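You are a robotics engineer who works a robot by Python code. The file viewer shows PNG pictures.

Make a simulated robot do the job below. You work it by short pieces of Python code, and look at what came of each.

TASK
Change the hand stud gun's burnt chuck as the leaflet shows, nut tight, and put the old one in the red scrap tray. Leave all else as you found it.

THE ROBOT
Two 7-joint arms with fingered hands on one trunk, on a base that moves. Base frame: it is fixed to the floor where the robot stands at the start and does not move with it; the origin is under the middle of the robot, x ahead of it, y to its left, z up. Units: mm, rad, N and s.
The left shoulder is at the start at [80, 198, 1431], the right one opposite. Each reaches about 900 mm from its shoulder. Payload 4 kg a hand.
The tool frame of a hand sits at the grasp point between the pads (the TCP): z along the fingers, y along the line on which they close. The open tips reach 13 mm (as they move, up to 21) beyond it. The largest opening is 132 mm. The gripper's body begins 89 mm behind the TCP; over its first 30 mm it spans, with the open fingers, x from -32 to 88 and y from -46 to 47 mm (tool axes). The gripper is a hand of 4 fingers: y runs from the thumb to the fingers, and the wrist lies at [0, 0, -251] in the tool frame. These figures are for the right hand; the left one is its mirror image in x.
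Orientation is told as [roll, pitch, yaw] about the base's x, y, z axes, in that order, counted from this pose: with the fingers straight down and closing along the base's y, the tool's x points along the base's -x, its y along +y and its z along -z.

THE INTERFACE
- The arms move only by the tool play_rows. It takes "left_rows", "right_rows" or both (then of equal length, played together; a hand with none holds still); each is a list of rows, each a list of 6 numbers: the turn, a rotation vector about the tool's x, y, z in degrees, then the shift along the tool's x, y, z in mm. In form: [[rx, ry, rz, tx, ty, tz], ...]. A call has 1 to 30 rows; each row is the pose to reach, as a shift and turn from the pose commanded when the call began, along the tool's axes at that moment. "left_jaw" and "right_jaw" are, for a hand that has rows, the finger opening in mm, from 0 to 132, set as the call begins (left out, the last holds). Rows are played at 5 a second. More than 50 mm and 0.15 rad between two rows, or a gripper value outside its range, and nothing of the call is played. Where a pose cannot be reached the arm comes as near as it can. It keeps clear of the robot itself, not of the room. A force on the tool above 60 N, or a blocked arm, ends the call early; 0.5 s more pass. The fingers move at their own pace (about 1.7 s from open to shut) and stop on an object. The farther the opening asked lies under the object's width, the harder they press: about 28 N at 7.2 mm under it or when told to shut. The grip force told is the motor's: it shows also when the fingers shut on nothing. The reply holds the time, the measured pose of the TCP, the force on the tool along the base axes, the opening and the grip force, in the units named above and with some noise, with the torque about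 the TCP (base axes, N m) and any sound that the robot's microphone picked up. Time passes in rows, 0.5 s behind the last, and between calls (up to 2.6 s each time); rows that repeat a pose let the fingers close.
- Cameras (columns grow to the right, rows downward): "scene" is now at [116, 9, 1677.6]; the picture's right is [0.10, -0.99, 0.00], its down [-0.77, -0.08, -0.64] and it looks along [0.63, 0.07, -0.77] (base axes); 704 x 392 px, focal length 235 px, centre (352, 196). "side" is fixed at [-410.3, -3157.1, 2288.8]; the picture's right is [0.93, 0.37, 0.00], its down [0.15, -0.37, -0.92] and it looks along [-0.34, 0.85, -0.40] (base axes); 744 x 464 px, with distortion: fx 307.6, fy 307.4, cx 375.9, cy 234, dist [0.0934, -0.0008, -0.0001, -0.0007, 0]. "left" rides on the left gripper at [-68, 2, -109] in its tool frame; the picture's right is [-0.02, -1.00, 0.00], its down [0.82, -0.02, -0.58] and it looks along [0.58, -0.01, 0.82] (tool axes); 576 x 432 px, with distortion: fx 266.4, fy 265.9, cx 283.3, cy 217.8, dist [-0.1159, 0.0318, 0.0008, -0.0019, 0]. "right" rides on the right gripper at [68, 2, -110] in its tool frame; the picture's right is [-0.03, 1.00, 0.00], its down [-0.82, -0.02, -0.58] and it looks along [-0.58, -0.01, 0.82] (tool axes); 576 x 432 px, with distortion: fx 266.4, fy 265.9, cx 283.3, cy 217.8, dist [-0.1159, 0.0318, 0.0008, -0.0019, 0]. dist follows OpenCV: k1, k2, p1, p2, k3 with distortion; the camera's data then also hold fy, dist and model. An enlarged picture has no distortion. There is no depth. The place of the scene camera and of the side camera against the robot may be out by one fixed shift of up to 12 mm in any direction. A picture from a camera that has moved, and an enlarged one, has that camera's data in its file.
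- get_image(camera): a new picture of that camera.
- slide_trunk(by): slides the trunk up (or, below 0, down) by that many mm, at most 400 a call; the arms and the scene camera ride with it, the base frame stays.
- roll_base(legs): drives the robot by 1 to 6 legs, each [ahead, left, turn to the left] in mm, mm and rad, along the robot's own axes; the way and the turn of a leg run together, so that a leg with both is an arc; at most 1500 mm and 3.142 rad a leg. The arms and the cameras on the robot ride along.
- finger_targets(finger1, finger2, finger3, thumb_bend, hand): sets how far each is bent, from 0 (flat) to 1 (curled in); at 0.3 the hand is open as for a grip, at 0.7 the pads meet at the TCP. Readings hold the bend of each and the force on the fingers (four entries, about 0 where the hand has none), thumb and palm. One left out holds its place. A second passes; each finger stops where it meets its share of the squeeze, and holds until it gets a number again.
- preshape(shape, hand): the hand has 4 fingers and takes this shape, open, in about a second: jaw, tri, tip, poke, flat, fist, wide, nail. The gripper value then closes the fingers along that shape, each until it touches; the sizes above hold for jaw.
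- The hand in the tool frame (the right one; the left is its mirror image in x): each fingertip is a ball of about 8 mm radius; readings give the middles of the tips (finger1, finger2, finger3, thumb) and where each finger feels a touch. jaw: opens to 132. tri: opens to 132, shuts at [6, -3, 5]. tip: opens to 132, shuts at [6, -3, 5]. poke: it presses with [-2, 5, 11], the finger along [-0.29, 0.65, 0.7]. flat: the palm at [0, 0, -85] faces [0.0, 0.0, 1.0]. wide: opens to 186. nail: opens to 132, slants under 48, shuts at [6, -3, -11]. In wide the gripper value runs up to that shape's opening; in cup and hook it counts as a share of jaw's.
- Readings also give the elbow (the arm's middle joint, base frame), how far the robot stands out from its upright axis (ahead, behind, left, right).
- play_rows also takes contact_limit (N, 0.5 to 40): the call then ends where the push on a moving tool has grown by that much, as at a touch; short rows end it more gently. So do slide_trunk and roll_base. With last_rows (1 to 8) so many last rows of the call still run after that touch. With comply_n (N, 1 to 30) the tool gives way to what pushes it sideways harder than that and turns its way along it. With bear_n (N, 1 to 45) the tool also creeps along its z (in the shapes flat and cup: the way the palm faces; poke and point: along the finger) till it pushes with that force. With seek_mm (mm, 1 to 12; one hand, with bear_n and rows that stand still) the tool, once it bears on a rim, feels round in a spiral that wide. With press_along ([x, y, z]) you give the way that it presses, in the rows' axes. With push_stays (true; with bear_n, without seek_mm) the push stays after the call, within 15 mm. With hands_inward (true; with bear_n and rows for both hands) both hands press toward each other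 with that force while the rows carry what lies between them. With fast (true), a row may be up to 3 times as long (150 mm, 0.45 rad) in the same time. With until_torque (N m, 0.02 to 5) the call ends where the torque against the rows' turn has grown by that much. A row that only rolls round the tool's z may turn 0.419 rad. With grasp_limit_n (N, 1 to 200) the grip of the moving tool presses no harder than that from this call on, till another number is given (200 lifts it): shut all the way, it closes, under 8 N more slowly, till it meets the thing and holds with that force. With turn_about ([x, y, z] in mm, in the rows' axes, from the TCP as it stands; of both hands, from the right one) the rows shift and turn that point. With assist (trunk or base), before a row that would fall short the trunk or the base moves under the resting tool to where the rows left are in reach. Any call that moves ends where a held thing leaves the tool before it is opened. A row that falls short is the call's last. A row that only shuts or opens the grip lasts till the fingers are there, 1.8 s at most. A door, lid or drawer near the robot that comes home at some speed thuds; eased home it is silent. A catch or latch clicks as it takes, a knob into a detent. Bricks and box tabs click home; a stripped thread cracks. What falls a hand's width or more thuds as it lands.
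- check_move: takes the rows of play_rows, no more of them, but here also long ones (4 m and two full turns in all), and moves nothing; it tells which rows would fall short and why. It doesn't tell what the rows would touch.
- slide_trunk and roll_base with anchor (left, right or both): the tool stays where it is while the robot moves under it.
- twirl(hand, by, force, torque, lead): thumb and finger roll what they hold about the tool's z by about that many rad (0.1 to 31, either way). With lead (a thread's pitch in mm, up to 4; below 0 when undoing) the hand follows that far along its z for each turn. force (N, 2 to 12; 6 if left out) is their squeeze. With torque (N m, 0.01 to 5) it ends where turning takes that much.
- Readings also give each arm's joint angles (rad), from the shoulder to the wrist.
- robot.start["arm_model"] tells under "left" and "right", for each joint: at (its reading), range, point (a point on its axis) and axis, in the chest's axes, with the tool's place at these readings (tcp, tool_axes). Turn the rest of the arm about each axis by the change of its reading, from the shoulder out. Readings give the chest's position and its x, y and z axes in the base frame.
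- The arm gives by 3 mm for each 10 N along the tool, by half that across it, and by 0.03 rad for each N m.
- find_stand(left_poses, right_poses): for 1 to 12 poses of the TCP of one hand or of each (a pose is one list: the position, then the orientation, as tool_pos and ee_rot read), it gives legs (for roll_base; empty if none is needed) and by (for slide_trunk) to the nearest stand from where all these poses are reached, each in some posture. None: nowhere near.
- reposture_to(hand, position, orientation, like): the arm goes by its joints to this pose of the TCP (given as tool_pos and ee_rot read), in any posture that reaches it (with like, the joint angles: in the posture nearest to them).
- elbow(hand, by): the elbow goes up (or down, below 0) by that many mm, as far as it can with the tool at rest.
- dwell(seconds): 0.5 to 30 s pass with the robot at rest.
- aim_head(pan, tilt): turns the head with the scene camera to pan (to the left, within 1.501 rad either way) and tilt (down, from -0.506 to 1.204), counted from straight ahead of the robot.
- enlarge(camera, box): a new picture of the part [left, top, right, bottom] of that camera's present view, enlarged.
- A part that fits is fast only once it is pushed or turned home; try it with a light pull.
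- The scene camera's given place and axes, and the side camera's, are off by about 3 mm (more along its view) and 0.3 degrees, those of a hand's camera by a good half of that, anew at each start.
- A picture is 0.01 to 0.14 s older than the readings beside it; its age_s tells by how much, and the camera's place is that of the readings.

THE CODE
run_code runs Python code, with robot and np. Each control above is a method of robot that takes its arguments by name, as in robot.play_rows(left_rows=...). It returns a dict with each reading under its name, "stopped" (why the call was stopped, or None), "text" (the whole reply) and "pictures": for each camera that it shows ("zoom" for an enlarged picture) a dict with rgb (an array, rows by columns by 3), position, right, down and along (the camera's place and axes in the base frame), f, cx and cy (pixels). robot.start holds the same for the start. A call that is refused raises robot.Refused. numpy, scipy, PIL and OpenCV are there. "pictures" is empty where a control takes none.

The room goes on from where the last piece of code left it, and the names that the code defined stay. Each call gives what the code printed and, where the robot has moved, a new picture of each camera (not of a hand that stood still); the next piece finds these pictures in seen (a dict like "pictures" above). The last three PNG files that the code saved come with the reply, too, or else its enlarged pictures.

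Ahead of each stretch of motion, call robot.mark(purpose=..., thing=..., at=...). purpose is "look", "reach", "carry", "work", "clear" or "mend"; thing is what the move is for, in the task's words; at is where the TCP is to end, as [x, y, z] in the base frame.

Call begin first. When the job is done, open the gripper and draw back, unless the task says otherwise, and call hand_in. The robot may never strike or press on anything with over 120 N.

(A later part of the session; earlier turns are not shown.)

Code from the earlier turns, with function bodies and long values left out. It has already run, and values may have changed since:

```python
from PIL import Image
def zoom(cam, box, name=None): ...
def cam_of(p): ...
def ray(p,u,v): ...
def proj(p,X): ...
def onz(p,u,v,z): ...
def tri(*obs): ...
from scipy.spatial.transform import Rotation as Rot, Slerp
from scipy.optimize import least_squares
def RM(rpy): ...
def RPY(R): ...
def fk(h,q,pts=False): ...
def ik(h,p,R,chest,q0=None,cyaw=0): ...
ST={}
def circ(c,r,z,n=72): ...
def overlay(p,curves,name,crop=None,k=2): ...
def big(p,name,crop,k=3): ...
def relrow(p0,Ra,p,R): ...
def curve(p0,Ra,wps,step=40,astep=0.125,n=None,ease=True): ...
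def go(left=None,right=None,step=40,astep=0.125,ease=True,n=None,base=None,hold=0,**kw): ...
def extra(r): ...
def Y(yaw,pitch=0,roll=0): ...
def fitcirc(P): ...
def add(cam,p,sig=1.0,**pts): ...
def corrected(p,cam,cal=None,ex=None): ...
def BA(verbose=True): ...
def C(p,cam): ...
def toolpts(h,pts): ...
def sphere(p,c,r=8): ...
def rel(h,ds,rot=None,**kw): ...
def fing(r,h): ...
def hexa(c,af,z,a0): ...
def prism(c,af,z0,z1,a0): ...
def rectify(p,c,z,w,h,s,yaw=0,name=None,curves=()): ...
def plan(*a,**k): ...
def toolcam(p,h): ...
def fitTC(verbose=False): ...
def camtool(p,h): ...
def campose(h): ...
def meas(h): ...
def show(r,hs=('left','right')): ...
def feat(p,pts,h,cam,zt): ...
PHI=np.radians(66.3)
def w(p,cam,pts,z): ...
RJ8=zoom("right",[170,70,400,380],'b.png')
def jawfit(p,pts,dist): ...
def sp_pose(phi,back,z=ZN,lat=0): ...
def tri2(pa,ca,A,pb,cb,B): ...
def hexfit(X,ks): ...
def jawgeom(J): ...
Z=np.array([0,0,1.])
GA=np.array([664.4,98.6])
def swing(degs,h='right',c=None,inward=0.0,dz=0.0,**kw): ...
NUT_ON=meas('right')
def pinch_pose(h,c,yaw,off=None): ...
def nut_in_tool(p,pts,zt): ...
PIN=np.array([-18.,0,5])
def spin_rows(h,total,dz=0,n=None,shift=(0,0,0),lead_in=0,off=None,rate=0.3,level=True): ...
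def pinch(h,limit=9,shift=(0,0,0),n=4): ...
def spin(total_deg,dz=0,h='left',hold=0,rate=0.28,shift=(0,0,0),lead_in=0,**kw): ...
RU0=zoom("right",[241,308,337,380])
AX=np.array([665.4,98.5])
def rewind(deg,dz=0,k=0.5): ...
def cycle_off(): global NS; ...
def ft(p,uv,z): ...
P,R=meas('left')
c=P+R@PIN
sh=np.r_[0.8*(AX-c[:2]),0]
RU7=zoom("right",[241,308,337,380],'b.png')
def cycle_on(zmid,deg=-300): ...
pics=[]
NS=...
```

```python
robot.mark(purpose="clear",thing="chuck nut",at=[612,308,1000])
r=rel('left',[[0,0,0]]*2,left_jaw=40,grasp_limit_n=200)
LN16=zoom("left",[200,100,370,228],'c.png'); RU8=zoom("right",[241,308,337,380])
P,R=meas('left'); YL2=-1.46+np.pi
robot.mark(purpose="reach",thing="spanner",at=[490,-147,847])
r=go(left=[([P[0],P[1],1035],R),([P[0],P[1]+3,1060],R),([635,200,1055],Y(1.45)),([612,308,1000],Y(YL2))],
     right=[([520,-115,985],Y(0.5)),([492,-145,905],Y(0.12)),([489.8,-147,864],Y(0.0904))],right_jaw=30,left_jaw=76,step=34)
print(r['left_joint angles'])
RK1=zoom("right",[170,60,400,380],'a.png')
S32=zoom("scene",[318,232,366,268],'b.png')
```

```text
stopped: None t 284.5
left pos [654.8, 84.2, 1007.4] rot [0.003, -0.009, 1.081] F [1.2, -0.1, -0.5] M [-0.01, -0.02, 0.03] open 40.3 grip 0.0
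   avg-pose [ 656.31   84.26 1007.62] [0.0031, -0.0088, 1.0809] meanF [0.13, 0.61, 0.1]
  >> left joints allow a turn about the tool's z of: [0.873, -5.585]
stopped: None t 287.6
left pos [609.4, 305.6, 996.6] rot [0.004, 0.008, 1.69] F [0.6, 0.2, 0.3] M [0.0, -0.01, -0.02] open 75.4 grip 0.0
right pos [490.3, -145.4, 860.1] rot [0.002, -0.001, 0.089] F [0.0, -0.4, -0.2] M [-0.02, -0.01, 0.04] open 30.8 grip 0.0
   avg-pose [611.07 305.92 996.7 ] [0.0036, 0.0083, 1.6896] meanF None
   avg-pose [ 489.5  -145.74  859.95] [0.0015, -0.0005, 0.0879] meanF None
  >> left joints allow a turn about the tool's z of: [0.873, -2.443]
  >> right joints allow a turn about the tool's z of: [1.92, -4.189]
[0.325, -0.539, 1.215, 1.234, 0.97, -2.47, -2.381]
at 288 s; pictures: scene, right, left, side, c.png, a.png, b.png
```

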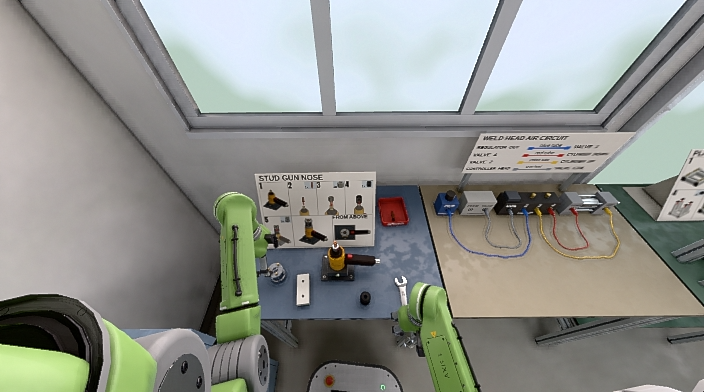

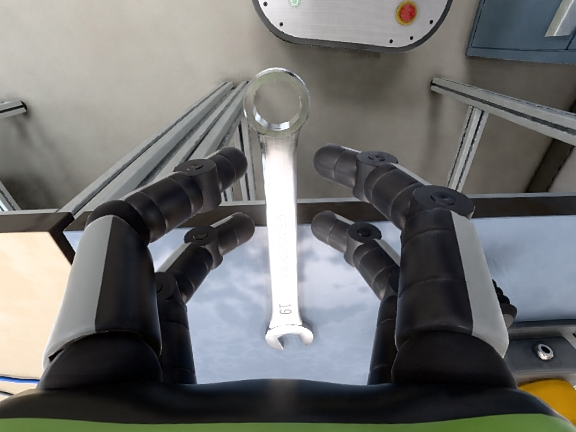

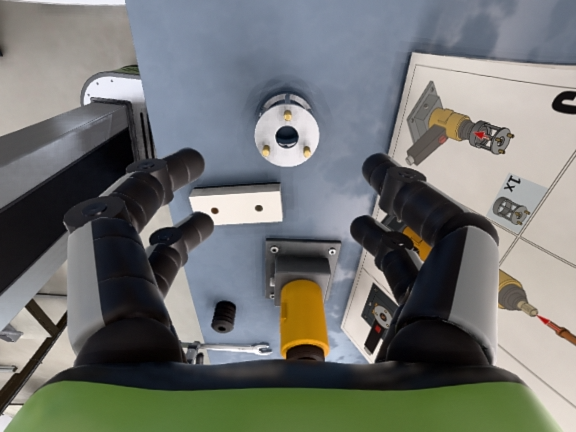

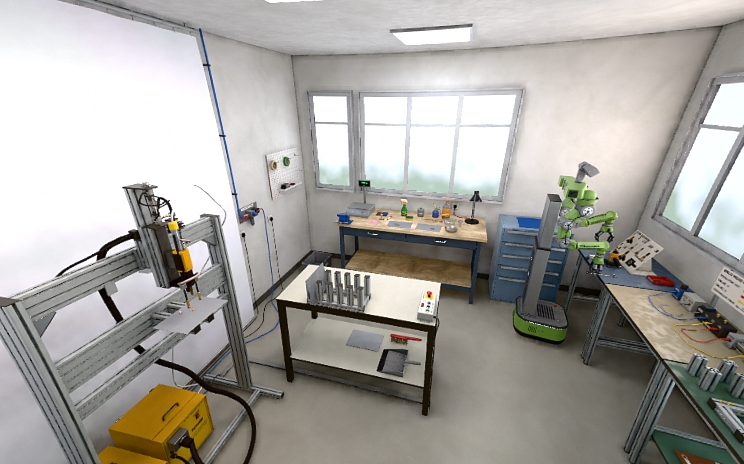

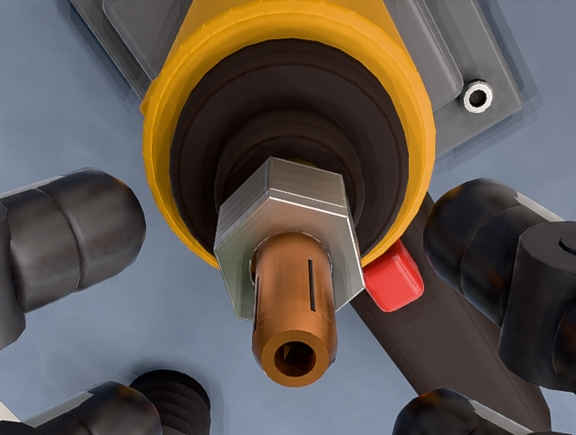

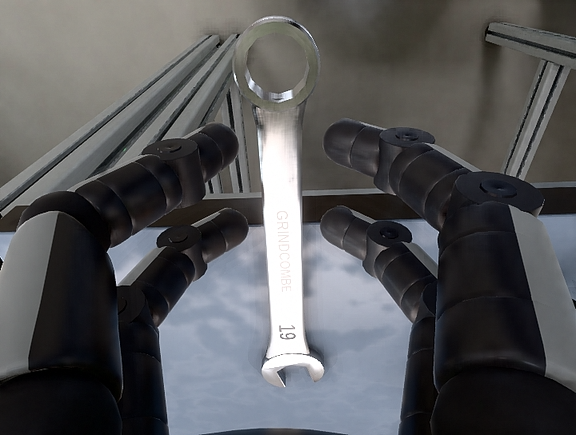

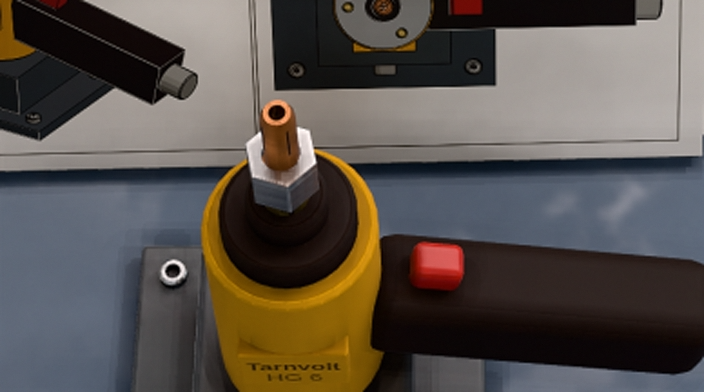

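```python
Nn=np.array([onz(C(S32,'scene'),u,v,1009.5) for u,v in [(246,145),(253,178),(287,185),(317,163),(309,130)]])
nc,na,af=hexfit(Nn,[0,1,2,3,4]); print('nut',nc,np.degrees(na)%60,af)
Fn=np.array([onz(C(LN16,'left'),u,v,1011) for u,v in [(271,197),(215,252),(233,317),(363,289),(349,216)]]); print(hexfit(Fn,[0,-1,-2,2,1]),hexfit(Fn,[0,1,2,-2,-1]))
F=feat(RK1,[(258,150),(301,150),(266,260),(304,260)],'right','right',14.7); print(F,feat(RK1,[(276,62)],'right','right',11.5))
F0=feat(RJ8,[(256,150),(303,150),(264,260),(307,260)],'right','right',1.2); print(F0,feat(RJ8,[(277,62)],'right','right',-2))
```

```text
nut [664.38  99.06] 19.63334021311104 18.51241488779304
(array([665.88, 101.2 ]), np.float64(1.4227888249389204), np.float64(-4.758232180198332)) (array([665.34,  98.57]), np.float64(1.3532154605434203), np.float64(18.553583807510886))
[[ 11.41  -8.67  14.7 ]
 [ 10.99   8.08  14.7 ]
 [-46.64  -8.81  14.7 ]
 [-47.11   9.76  14.7 ]] [[43.7  -0.33 11.5 ]]
[[ 13.89  -8.01   1.2 ]
 [ 13.49   8.01   1.2 ]
 [-37.62  -8.29   1.2 ]
 [-38.09  10.03   1.2 ]] [[42.88  0.27 -2.  ]]
at 288 s; pictures: none, as the robot has not moved
```

```python
P,R=meas('right')
r=go(right=[(np.r_[(P+R@[0.5,-0.5,0])[:2],846.7],Y(0.089))],step=7)
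P,R=meas('right'); dz=float(np.clip(846.6-P[2],-1,1))*0.7
r=rel('right',[[0,0,dz]]*6,right_jaw=0,grasp_limit_n=12); fing(r,'right')
RK2=zoom("right",[240,315,336,387],'b.png'); RK2b=zoom("right",[170,70,400,380],'c.png')
```

```text
stopped: None t 288.6
right pos [489.9, -145.6, 847.0] rot [0.002, -0.001, 0.089] F [-0.6, -0.3, 0.6] M [0.01, 0.02, 0.0] open 30.8 grip 0.2
   avg-pose [ 489.88 -146.25  847.06] [0.001, -0.0007, 0.0884] meanF None
  >> right joints allow a turn about the tool's z of: [1.92, -4.189]
stopped: None t 290.6
right pos [489.4, -145.6, 847.1] rot [0.002, -0.001, 0.091] F [-0.5, 0.2, -0.5] M [0.01, 0.02, 0.02] open 13.3 grip 12.0
   avg-pose [ 489.34 -146.3   847.14] [0.0009, -0.0003, 0.0896] meanF [-0.17, 0.11, 0.16]
  >> right joints allow a turn about the tool's z of: [1.92, -4.189]
 tips [[18.2, 14.8, 4.3], [-18.8, 14.9, 5.5], [-17.7, -13.8, 3.8], [18.8, -12.9, 5.2]] ff [10.9, 10.3, 9.9, 0.1, 11.1, 0.0] {'right_touch': [[18.3, 8.5, 5.5], [-18.0, 10.2, 4.7], [-18.5, -7.6, 3.9], [18.3, -7.9, 4.9]]}
at 291 s; pictures: scene, right, side, b.png, c.png
```

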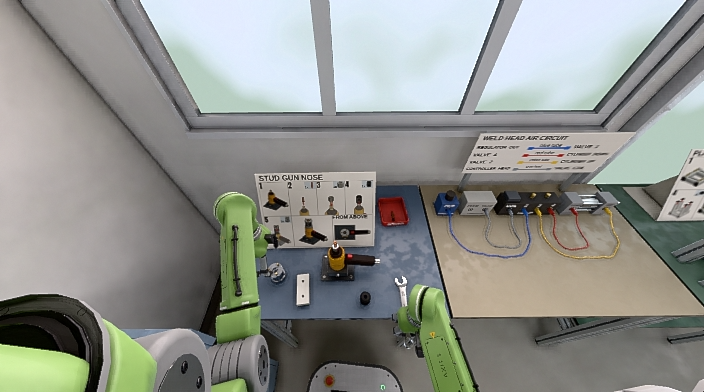

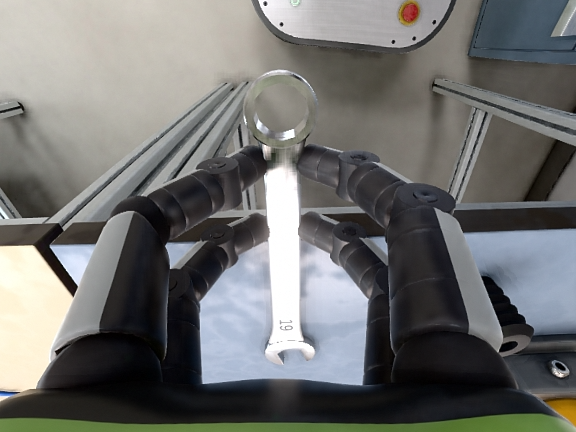

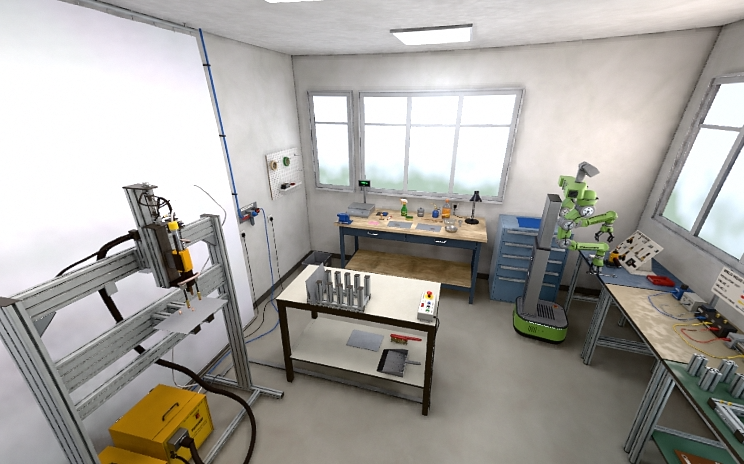

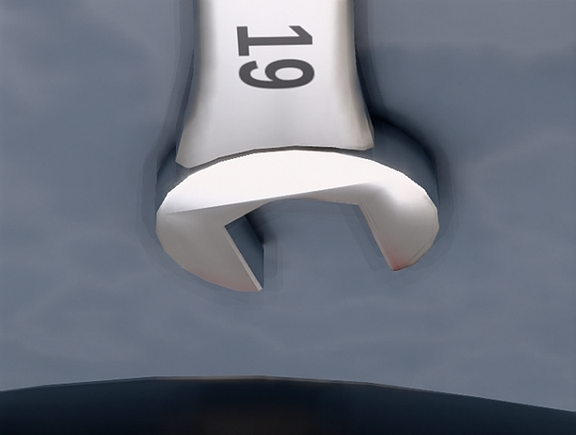

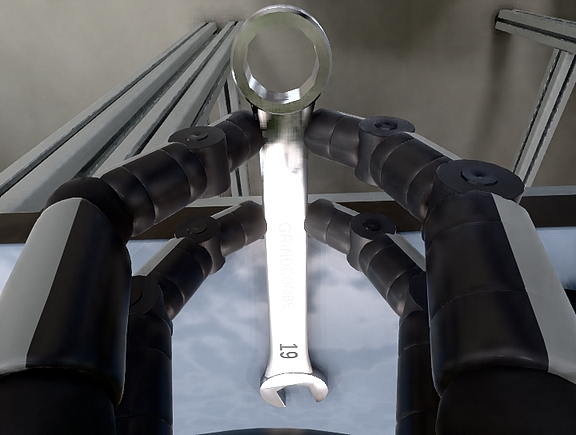

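```python
PHI2=np.radians(78.5); Q=Rot.from_euler('z',PHI2-PHI).as_matrix()
U=np.array([np.cos(PHI2),np.sin(PHI2),0]); V=np.array([-U[1],U[0],0])
c3=np.r_[GA,0]; Pe=c3+Q@(NUT_ON[0]-c3)+0.8*V+[0,0,0.8]; Re=Q@Y(0.8955,-0.016)
robot.mark(purpose="carry",thing="spanner",at=[float(x) for x in Pe])
r=rel('right',[[0,0,z] for z in (2,6,12,20,28)]); fing(r,'right')
ok=min(r['right_finger forces'][i] for i in (0,1,2,4))>7
if ok:
    wp=[([499,-143,938],Y(0.16)),([548,-108,1000],Y(0.8,-0.01)),(Pe-26*U,Re)]
    r=go(right=wp,step=26,astep=0.09); fing(r,'right')
RK3=zoom("right",[250,325,330,385],'a.png')
S33=zoom("scene",[318,232,366,268],'b.png')
```

```text
stopped: None t 292.0
right pos [489.6, -146.0, 874.0] rot [0.002, 0.001, 0.089] F [-0.2, -0.3, -2.8] M [-0.02, 0.09, -0.02] open 13.2 grip 12.3
   avg-pose [ 489.1  -145.89  874.09] [0.002, 0.0013, 0.0887] meanF None
  >> right joints allow a turn about the tool's z of: [1.92, -4.189]
 tips [[18.2, 14.8, 4.3], [-18.8, 14.9, 5.5], [-17.7, -13.8, 3.8], [18.8, -12.9, 5.2]] ff [11.0, 9.9, 9.8, 0.0, 11.0, 0.1] {'right_touch': [[18.3, 8.8, 4.9], [-17.7, 10.1, 5.1], [-19.2, -8.2, 4.5], [17.8, -7.8, 5.2]]}
stopped: None t 295.6
right pos [594.5, -57.6, 1011.5] rot [-0.002, -0.014, 1.113] F [0.1, -0.5, -2.2] M [-0.12, 0.06, -0.01] open 12.7 grip 12.2
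   avg-pose [ 594.28  -57.66 1011.33] [-0.0018, -0.0147, 1.1133] meanF None
  >> right joints allow a turn about the tool's z of: [3.316, -2.967]
 tips [[17.9, 14.3, 5.3], [-18.8, 14.9, 5.5], [-17.6, -13.8, 5.6], [18.8, -12.9, 5.2]] ff [11.0, 9.6, 9.2, 0.1, 11.4, 0.1] {'right_touch': [[19.6, 9.1, 3.5], [-18.3, 9.2, 5.1], [-18.8, -8.9, 4.5], [17.9, -8.2, 3.8]]}
at 296 s; pictures: scene, right, side, a.png, b.png
```

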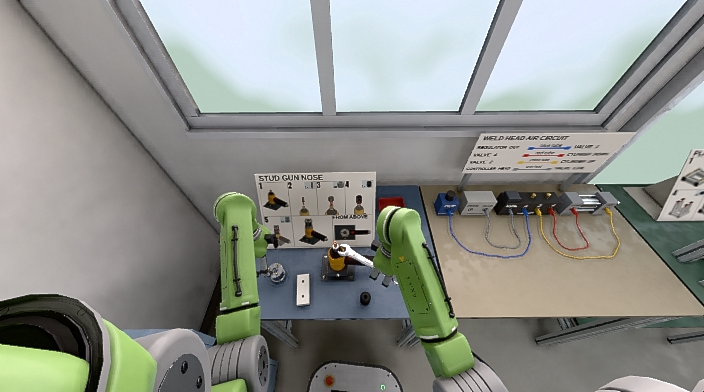

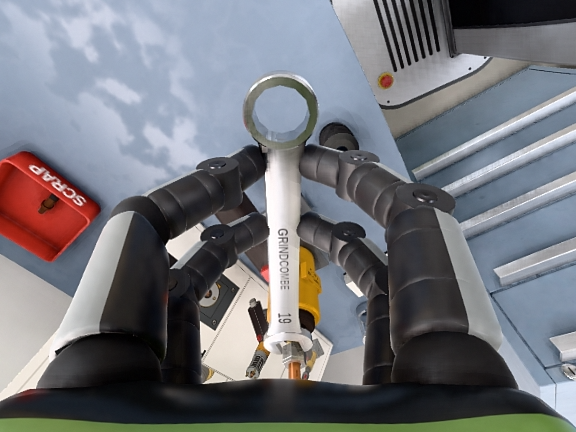

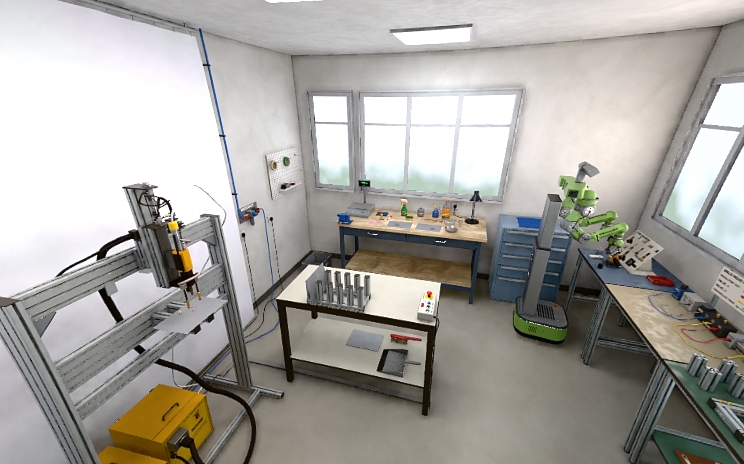

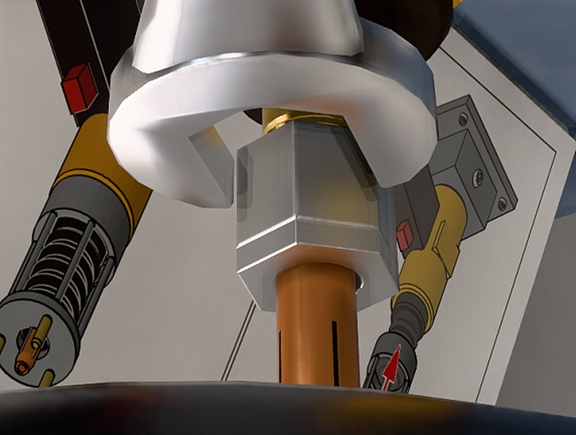

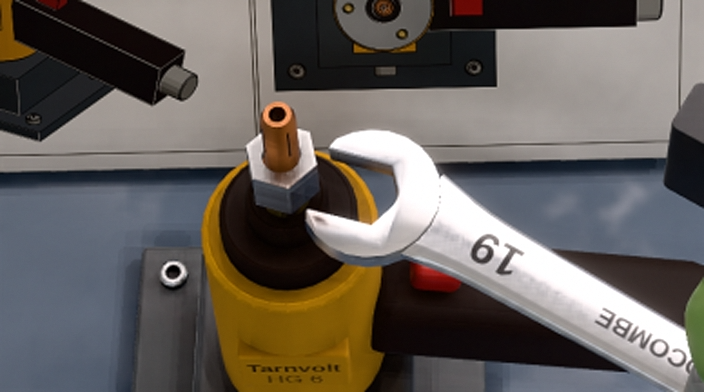

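```python
J=tri2(RK3,'right',[(189,138),(343,112),(231,206),(383,185)],S33,'scene',[(392,168),(370,226),(330,150),(306,209)])
N=tri2(RK3,'right',[(237,271),(296,243),(379,250),(399,290)],S33,'scene',[(309,131),(317,164),(287,186),(254,179)])
nc,na,af=hexfit(N,[5,4,3,2])
print('nut',nc,np.degrees(na)%60,af,N[:,2].mean(),'jaw z',J[:,2].mean())
for n_,X in zip(('rootA','rootB','tipA','tipB'),J): print(n_,(X[:2]-nc)@U[:2],(X[:2]-nc)@V[:2])
print('root normal',np.degrees(np.arctan2(*(J[1]-J[0])[1::-1]))-90)
```

```text
[ 664.62   67.01 1006.6 ] 0.01
   [ 645.93   71.27 1006.12] 0.29
   [ 668.77   85.68 1005.93] 0.16
   [ 649.4    90.14 1005.88] 0.41
   [ 671.4   92.  1011. ] 0.36
   [ 661.02   88.27 1011.29] 0.38
   [ 653.26   95.96 1010.82] 0.68
   [ 654.56  105.53 1011.49] 0.35
nut [663.05  98.97] 19.722269343925575 18.494717300479543 1011.1488903709194 jaw z 1006.1340124832951
rootA -31.00263078492169 -7.904542870656233
rootB -30.55779844060171 11.256082745415872
tipA -11.885523320050753 -8.25521852813239
tipB -11.377518376248224 11.619983050576007
root normal 77.17006229824315
at 296 s; pictures: none, as the robot has not moved
```

```python
robot.mark(purpose="reach",thing="chuck nut",at=[601,-34,1013])
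r=rel('right',[d*U+k*(-1.7*V+1.8*Z) for d,k in ((1.5,0.7),(3.5,1),(6,1),(9,1),(12,1),(15,1),(18,1),(21,1),(23,1),(25,1),(27,1),(28.5,1))],contact_limit=4); fing(r,'right')
RK4=zoom("right",[250,320,330,380],'a.png')
S34=zoom("scene",[318,232,366,268],'b.png')
```

```text
stopped: stopped in row 5 (right hand): the force on the tool changed by as much as was asked; the commanded pose now lies on the row's line, as far along as the tool got t 297.1
right pos [599.5, -51.5, 1012.0] rot [-0.002, -0.016, 1.113] F [-0.1, 0.0, -1.5] M [-0.1, 0.05, 0.07] open 12.6 grip 11.8
   avg-pose [ 599.21  -51.49 1011.85] [-0.002, -0.0166, 1.1129] meanF None
  >> right joints allow a turn about the tool's z of: [3.316, -2.967]
  >> stopped in row 5 (right hand): the force on the tool changed by as much as was asked; the commanded pose now lies on the row's line, as far along as the tool got
 tips [[17.9, 14.3, 5.3], [-18.8, 14.9, 5.5], [-17.6, -13.8, 5.6], [18.8, -12.9, 5.2]] ff [10.7, 10.1, 8.9, 0.0, 11.4, 0.0] {'right_touch': [[17.5, 9.3, 3.7], [-18.3, 8.6, 4.9], [-17.6, -8.5, 4.7], [18.5, -8.4, 4.1]]}
at 297 s; pictures: scene, right, side, a.png, b.png
```

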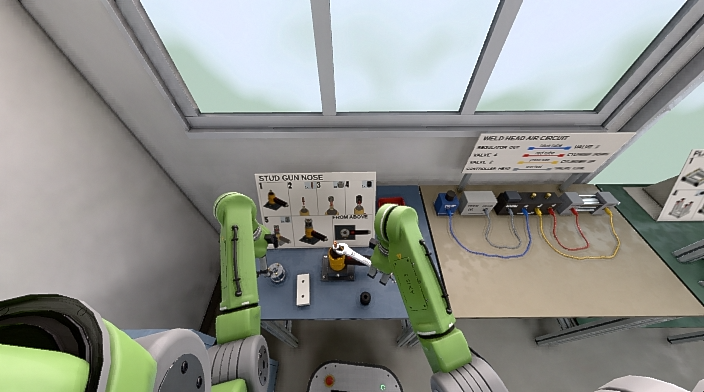

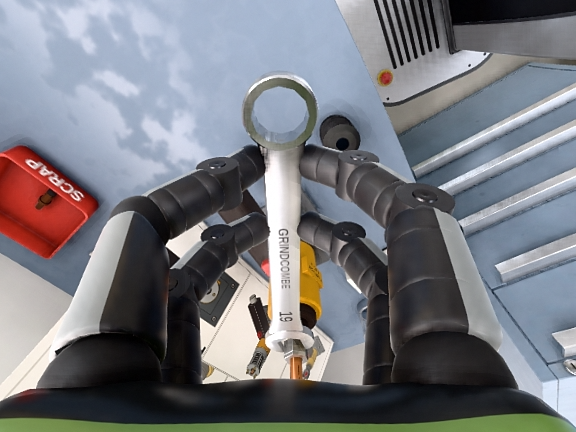

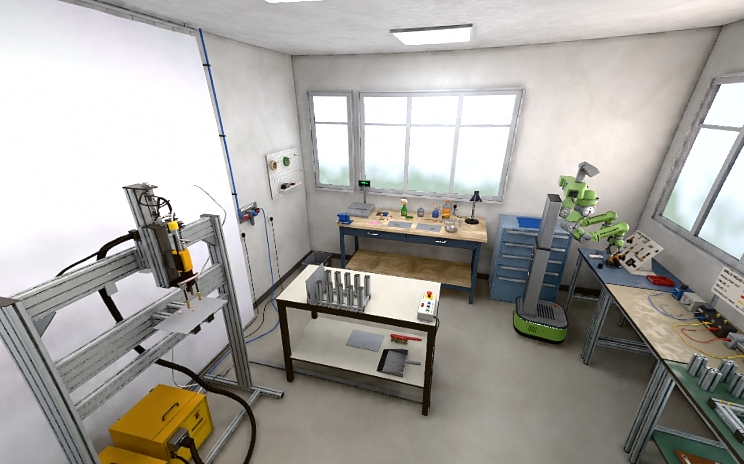

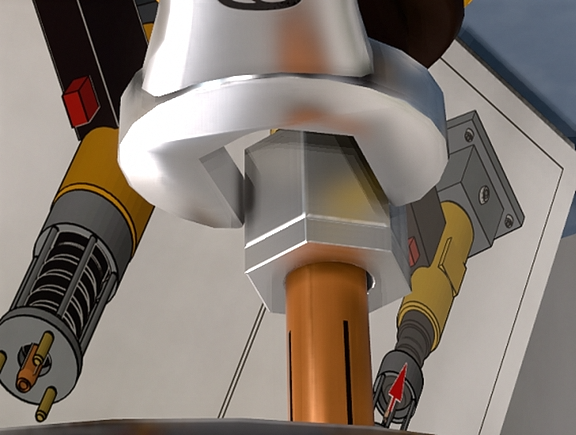

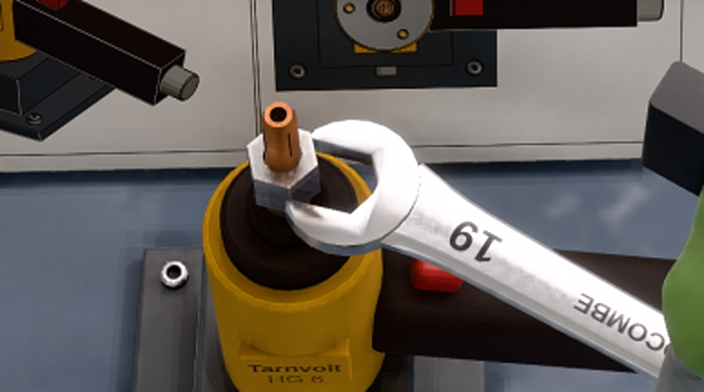

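```python
J=tri2(RK4,'right',[(199,159),(353,134),(241,227),(394,205)],S34,'scene',[(373,158),(350,214),(312,139),(286,199)])
N=tri2(RK4,'right',[(245,271),(305,242),(391,252),(410,291)],S34,'scene',[(310,131),(318,164),(288,186),(254,179)])
nc,na,af=hexfit(N,[5,4,3,2])
print('nut',nc,np.degrees(na)%60,af,N[:,2].mean(),'jaw z',J[:,2].mean())
for n_,X in zip(('rootA','rootB','tipA','tipB'),J): print(n_,(X[:2]-nc)@U[:2],(X[:2]-nc)@V[:2])
big(RK4,'a.png',(180,120,440,310),4)
big(S34,'b.png',(230,100,400,250),5)
```

```text
[ 667.85   72.96 1006.  ] 0.19
   [ 649.54   77.53 1005.5 ] 0.22
   [ 672.13   91.51 1005.37] 0.19
   [ 652.72   96.45 1004.9 ] 0.23
   [ 671.74   91.79 1010.86] 0.22
   [ 661.41   88.06 1011.16] 0.19
   [ 653.5    95.71 1011.04] 0.48
   [ 655.07  105.64 1011.16] 0.12
nut [663.47  98.84] 19.29821748819836 18.65658059334544 1011.0531129684045 jaw z 1005.441440820538
rootA -24.477057907639413 -9.454255898605876
rootB -23.653589205802138 9.405787287151124
tipA -5.448608572472161 -9.946356790309228
tipB -4.4793828978068335 10.060209843682212
at 297 s; pictures: a.png, b.png
```

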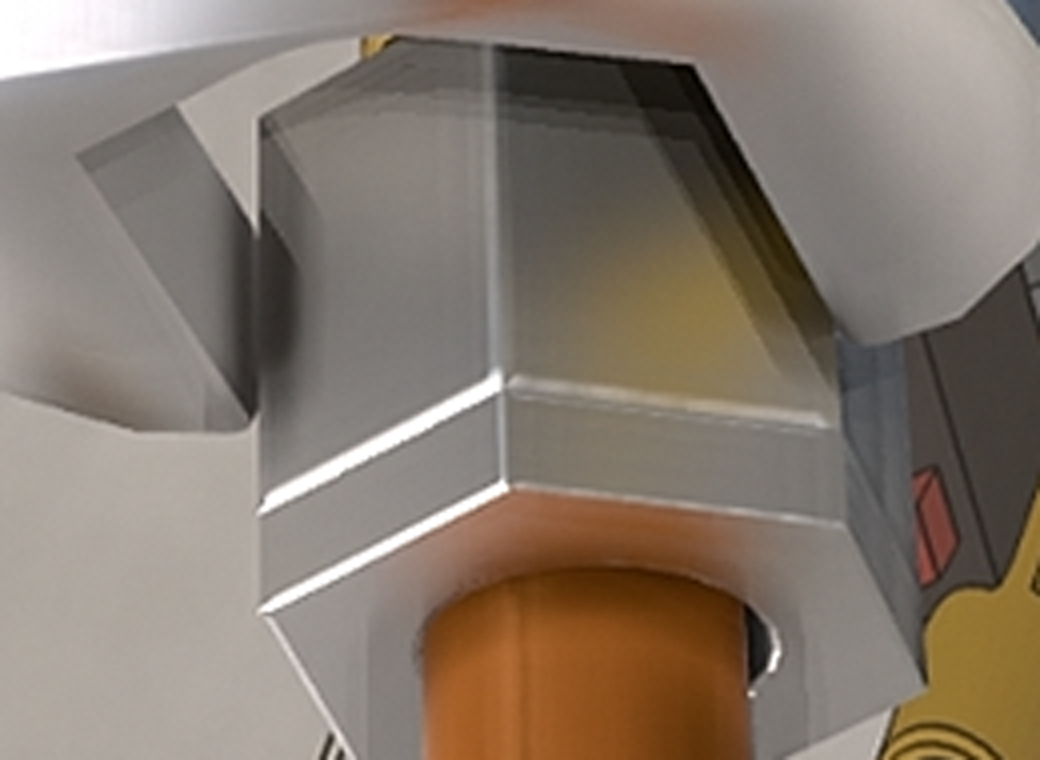

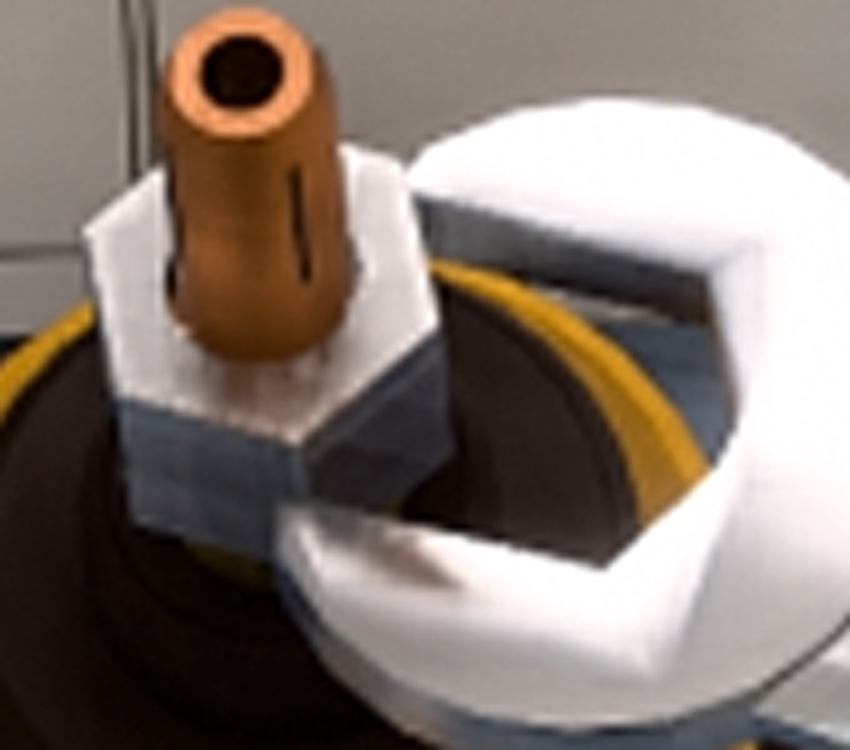

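```python
r=rel('right',[d*U+0.5*V+1.5*Z for d in (0.3,2,4,7,10,13,16,18,20,21.5)],contact_limit=6); fing(r,'right')
RK5=zoom("right",[250,320,330,380],'a.png')
S35=zoom("scene",[318,232,366,268],'b.png')
```

```text
stopped: stopped in row 4 (right hand): the held thing left the tool; the commanded pose is now the measured one t 298.3
right pos [599.1, -50.0, 1015.1] rot [-0.003, -0.016, 1.112] F [-0.4, 0.3, -0.6] M [-0.04, 0.0, -0.02] open 6.0 grip 11.9
   avg-pose [ 598.98  -50.01 1015.29] [-0.0024, -0.0166, 1.1119] meanF None
  >> right joints allow a turn about the tool's z of: [3.316, -2.967]
  >> stopped in row 4 (right hand): the held thing left the tool; the commanded pose is now the measured one
 tips [[18.4, 5.6, 1.9], [-18.2, 5.2, 2.4], [-17.2, -6.1, 2.1], [19.7, -5.0, 2.9]] ff [0.0, 0.0, 0.0, 0.0, 0.0, 0.0] {}
at 299 s; pictures: scene, right, side, a.png, b.png
```

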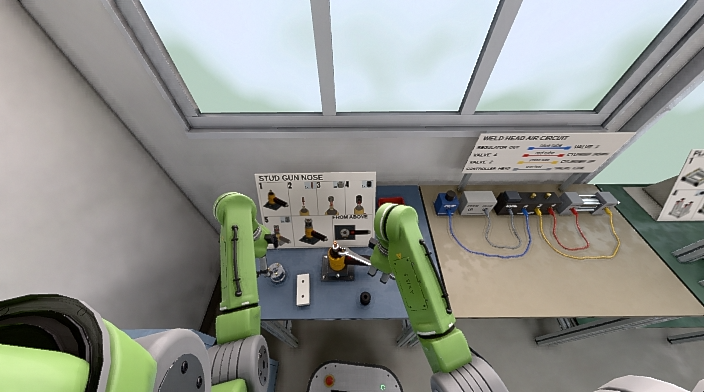

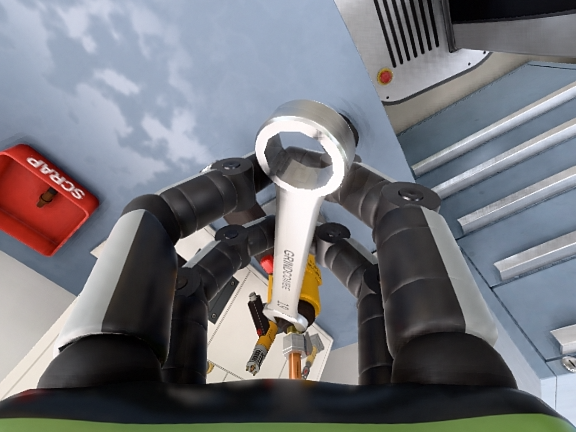

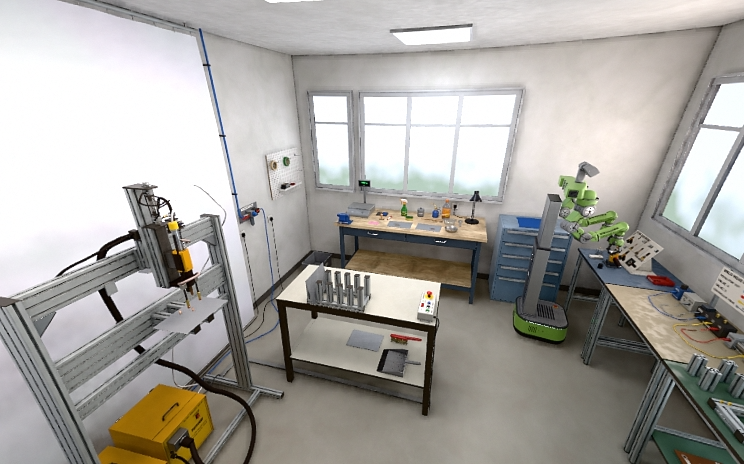

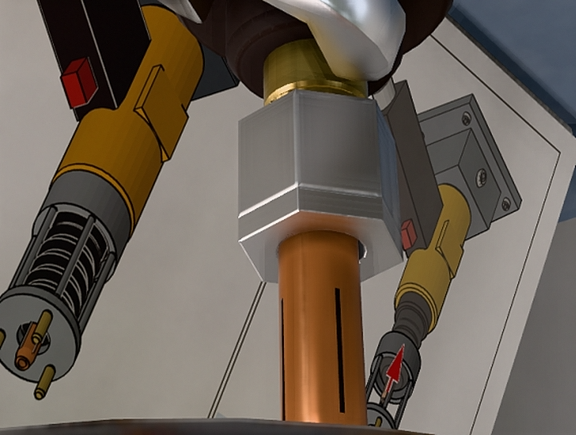

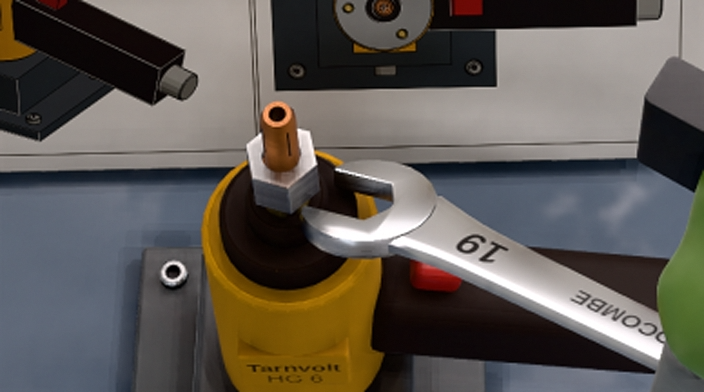

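```python
RK6=zoom("right",[150,70,420,390],'a.png')
S36=zoom("scene",[318,226,408,296],'b.png')
D36=zoom("side",[596,236,636,266],'c.png')
```

```text
at 299 s; pictures: a.png, b.png, c.png
```

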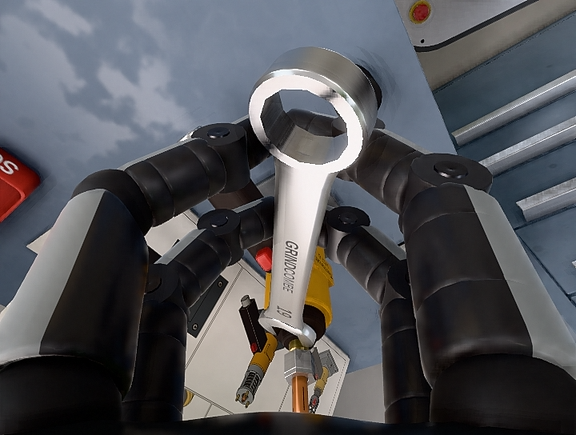

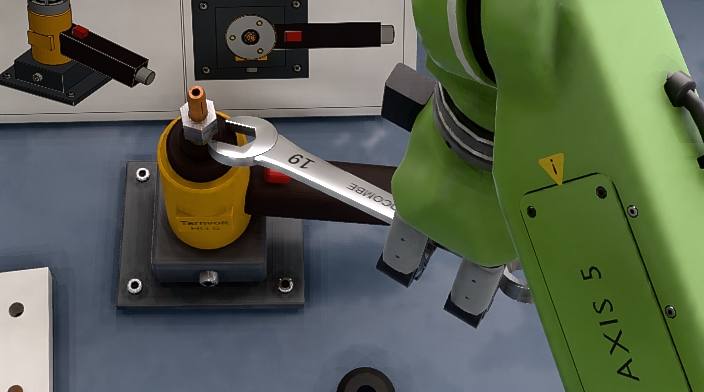

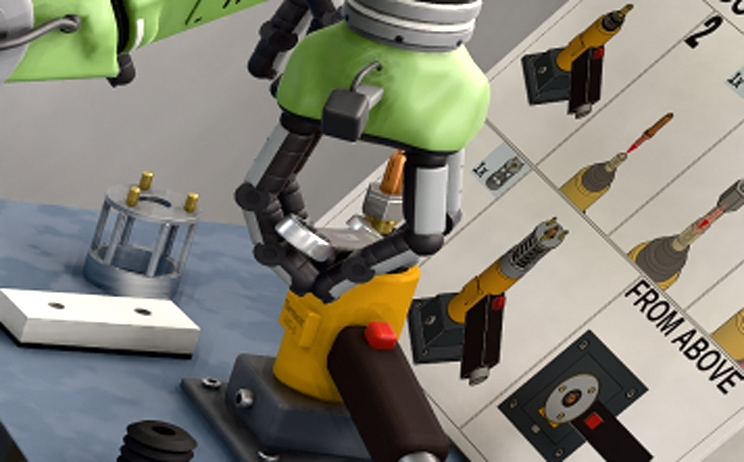

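```python
RK7=zoom("right",[245,290,341,362],'a.png')
S37=zoom("scene",[324,236,366,262],'b.png')
S38=zoom("scene",[380,262,412,290],'c.png')
```

```text
at 299 s; pictures: a.png, b.png, c.png
```

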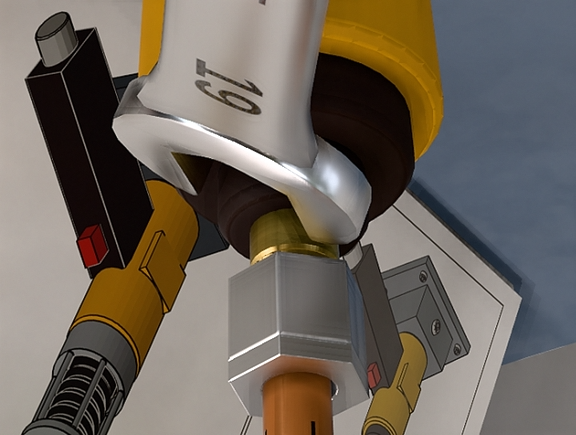

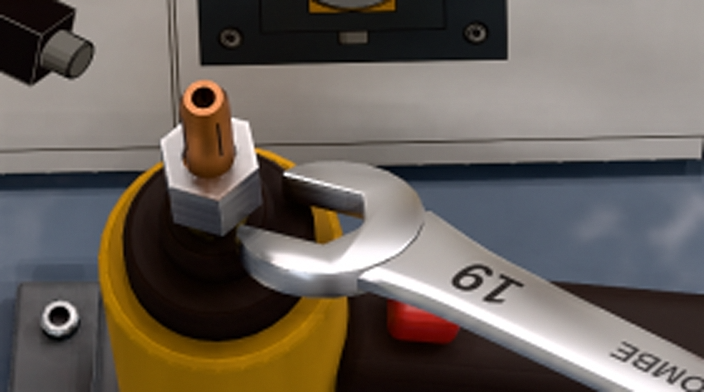

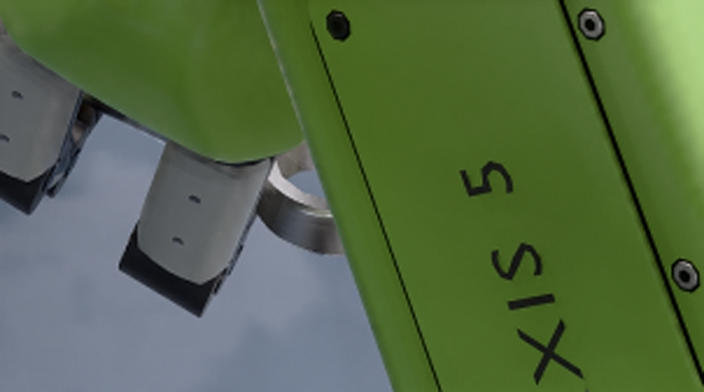

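```python
SPM={'rA':[142.39,-6.15,0],'rB':[137.42,12.99,0],'tA':[161.56,-1.43,0],'tB':[156.02,18.33,0],'ring':[-42.9,0.3,2.8]}
def fit_sp(obs,x0):
    def f(x):
        Rm=Rot.from_euler('xyz',x[3:]).as_matrix(); res=[]
        for p,k,uv,s in obs: res.append((proj(p,x[:3]+Rm@np.array(SPM[k]))[0]-uv)/s)
        return np.concatenate(res)
    s=least_squares(f,x0,loss='soft_l1'); return s.x,s.fun
a,b,c_=C(RK7,'right'),C(S37,'scene'),C(RK6,'right')
obs=[(a,'rA',(171,152),2),(a,'rB',(287,195),3),(a,'tA',(196,197),2),(a,'tB',(312,238),4),(b,'rA',(365,193),2),(b,'rB',(320,245),2),(b,'tA',(286,171),2),(b,'tB',(241,229),2),(c_,'ring',(308,127),2)]
x,res=fit_sp(obs,[599,-50,1025,0.3,0.2,1.1]); print(x[:3],np.degrees(x[3:]),res)
Rm=Rot.from_euler('xyz',x[3:]).as_matrix(); P,R=camtool(RK7,'right')
for k in SPM: X=x[:3]+Rm@np.array(SPM[k]); print(k,X,'tool',R.T@(X-P),'from axis',np.linalg.norm(X[:2]-[663.4,98.8]).round(1))
for s in (-18,0,18,30,66): X=x[:3]+Rm@np.array([s,0.3,-3.65]); print('shank mid',s,X,R.T@(X-P))
def sp_outline(x):
    Rm=Rot.from_euler('xyz',x[3:]).as_matrix(); T=lambda A:np.array(A)@Rm.T+x[:3]
    return [T([SPM[k] for k in('tA','rA','rB','tB')]),T(circ([-42.9,0.3],10.7,2.8)),T([[-28,8,-1.1],[110,9,-1.1]]),T([[-28,-8,-1.1],[110,-8,-1.1]])]
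overlay(c_,sp_outline(x),'a.png',k=2)
g=np.array([663.4,98.8])
overlay(a,[circ(g,7,987),circ(g,13,987),circ(g,21,979),circ(g,27,969)]+sp_outline(x)[:1],'b.png',k=2)
```

```text
[ 595.37  -45.28 1035.15] [20.62 18.35 59.27] [-0.41  0.56  1.04 -0.04 -0.61 -0.29  0.   -0.08  0.13  0.51  1.2   0.71
 -0.91  0.44 -0.51 -1.68 -0.05  0.03]
rA [669.04  67.36 988.26] tool [-135.82  -10.87   29.58] from axis 31.9
rB [652.32  74.28 996.22] tool [-134.76    7.18   21.56] from axis 26.9
tA [674.81  85.7  983.81] tool [-154.75   -7.9    34.35] from axis 17.4
tB [657.35  92.52 992.15] tool [-153.26   10.76   25.94] from axis 8.7
ring [ 575.61  -79.91 1051.24] tool [ 36.49   7.54 -36.4 ] from axis 199.1
shank mid -18 [ 584.76  -60.06 1037.67] [ 14.88   8.15 -22.46]
shank mid 0 [ 593.5   -45.38 1032.  ] [ -2.06   6.84 -16.5 ]
shank mid 18 [ 602.23  -30.69 1026.34] [-18.99   5.53 -10.54]
shank mid 30 [ 608.05  -20.9  1022.56] [-30.28   4.65  -6.56]
shank mid 66 [ 625.51    8.47 1011.23] [-64.15   2.03   5.36]
at 299 s; pictures: a.png, b.png
```

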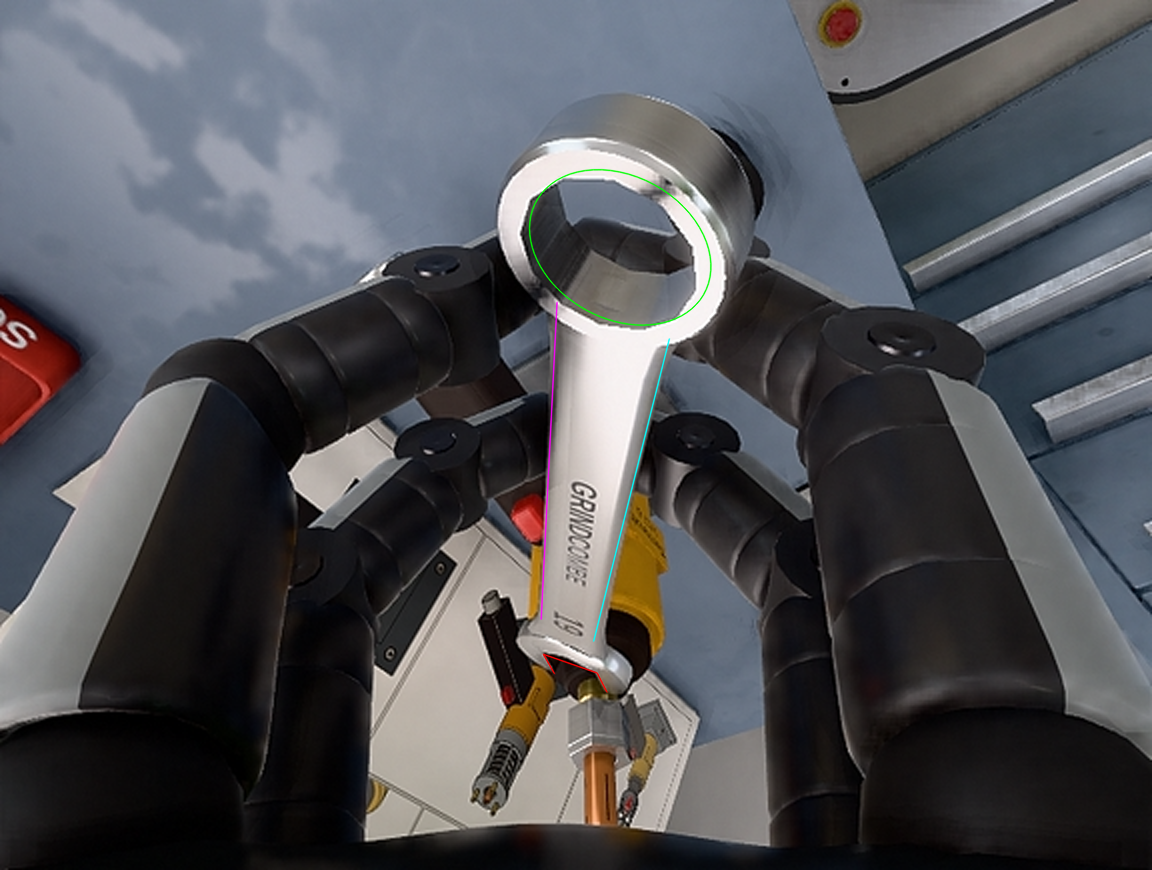

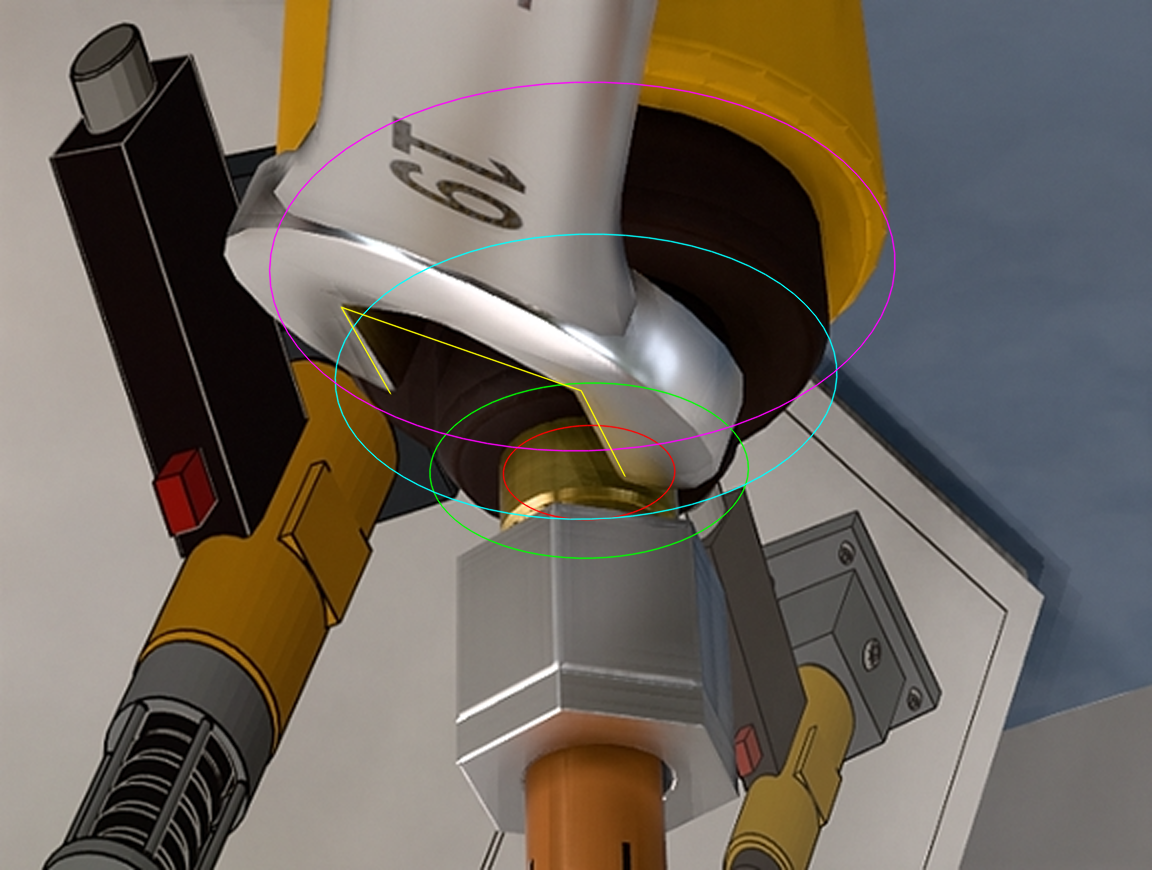

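```python
robot.mark(purpose="mend",thing="spanner",at=[621.7,-2.5,974])
P,R=meas('right'); yw=RPY(R)[2]; E=np.array([np.cos(yw),np.sin(yw),0]); P_res=P.copy()
wp=[(P+7*E-16*Z,None),(P+17*E-33*Z,None),(P+25*E-40*Z,Y(yw))]
r=go(right=wp,step=5,contact_limit=6); fing(r,'right')
RK8=zoom("right",[150,70,420,390],'a.png')
RK9=zoom("right",[245,310,341,382],'b.png')
S39=zoom("scene",[324,236,366,262],'c.png')
```

```text
stopped: None t 301.2
right pos [610.3, -27.4, 977.8] rot [0.0, -0.003, 1.111] F [-0.4, 0.0, -1.5] M [-0.03, 0.0, -0.01] open 0.0 grip 12.5
   avg-pose [609.77 -27.21 978.03] [-0.0012, -0.0019, 1.1115] meanF None
  >> right joints allow a turn about the tool's z of: [3.316, -3.142]
 tips [[18.4, 5.7, 4.1], [-18.1, 5.0, 3.2], [-18.2, -5.5, 3.4], [18.9, -5.4, 3.8]] ff [0.0, 0.0, 0.0, 0.0, 0.0, 0.0] {}
at 301 s; pictures: scene, right, side, a.png, b.png, c.png
```

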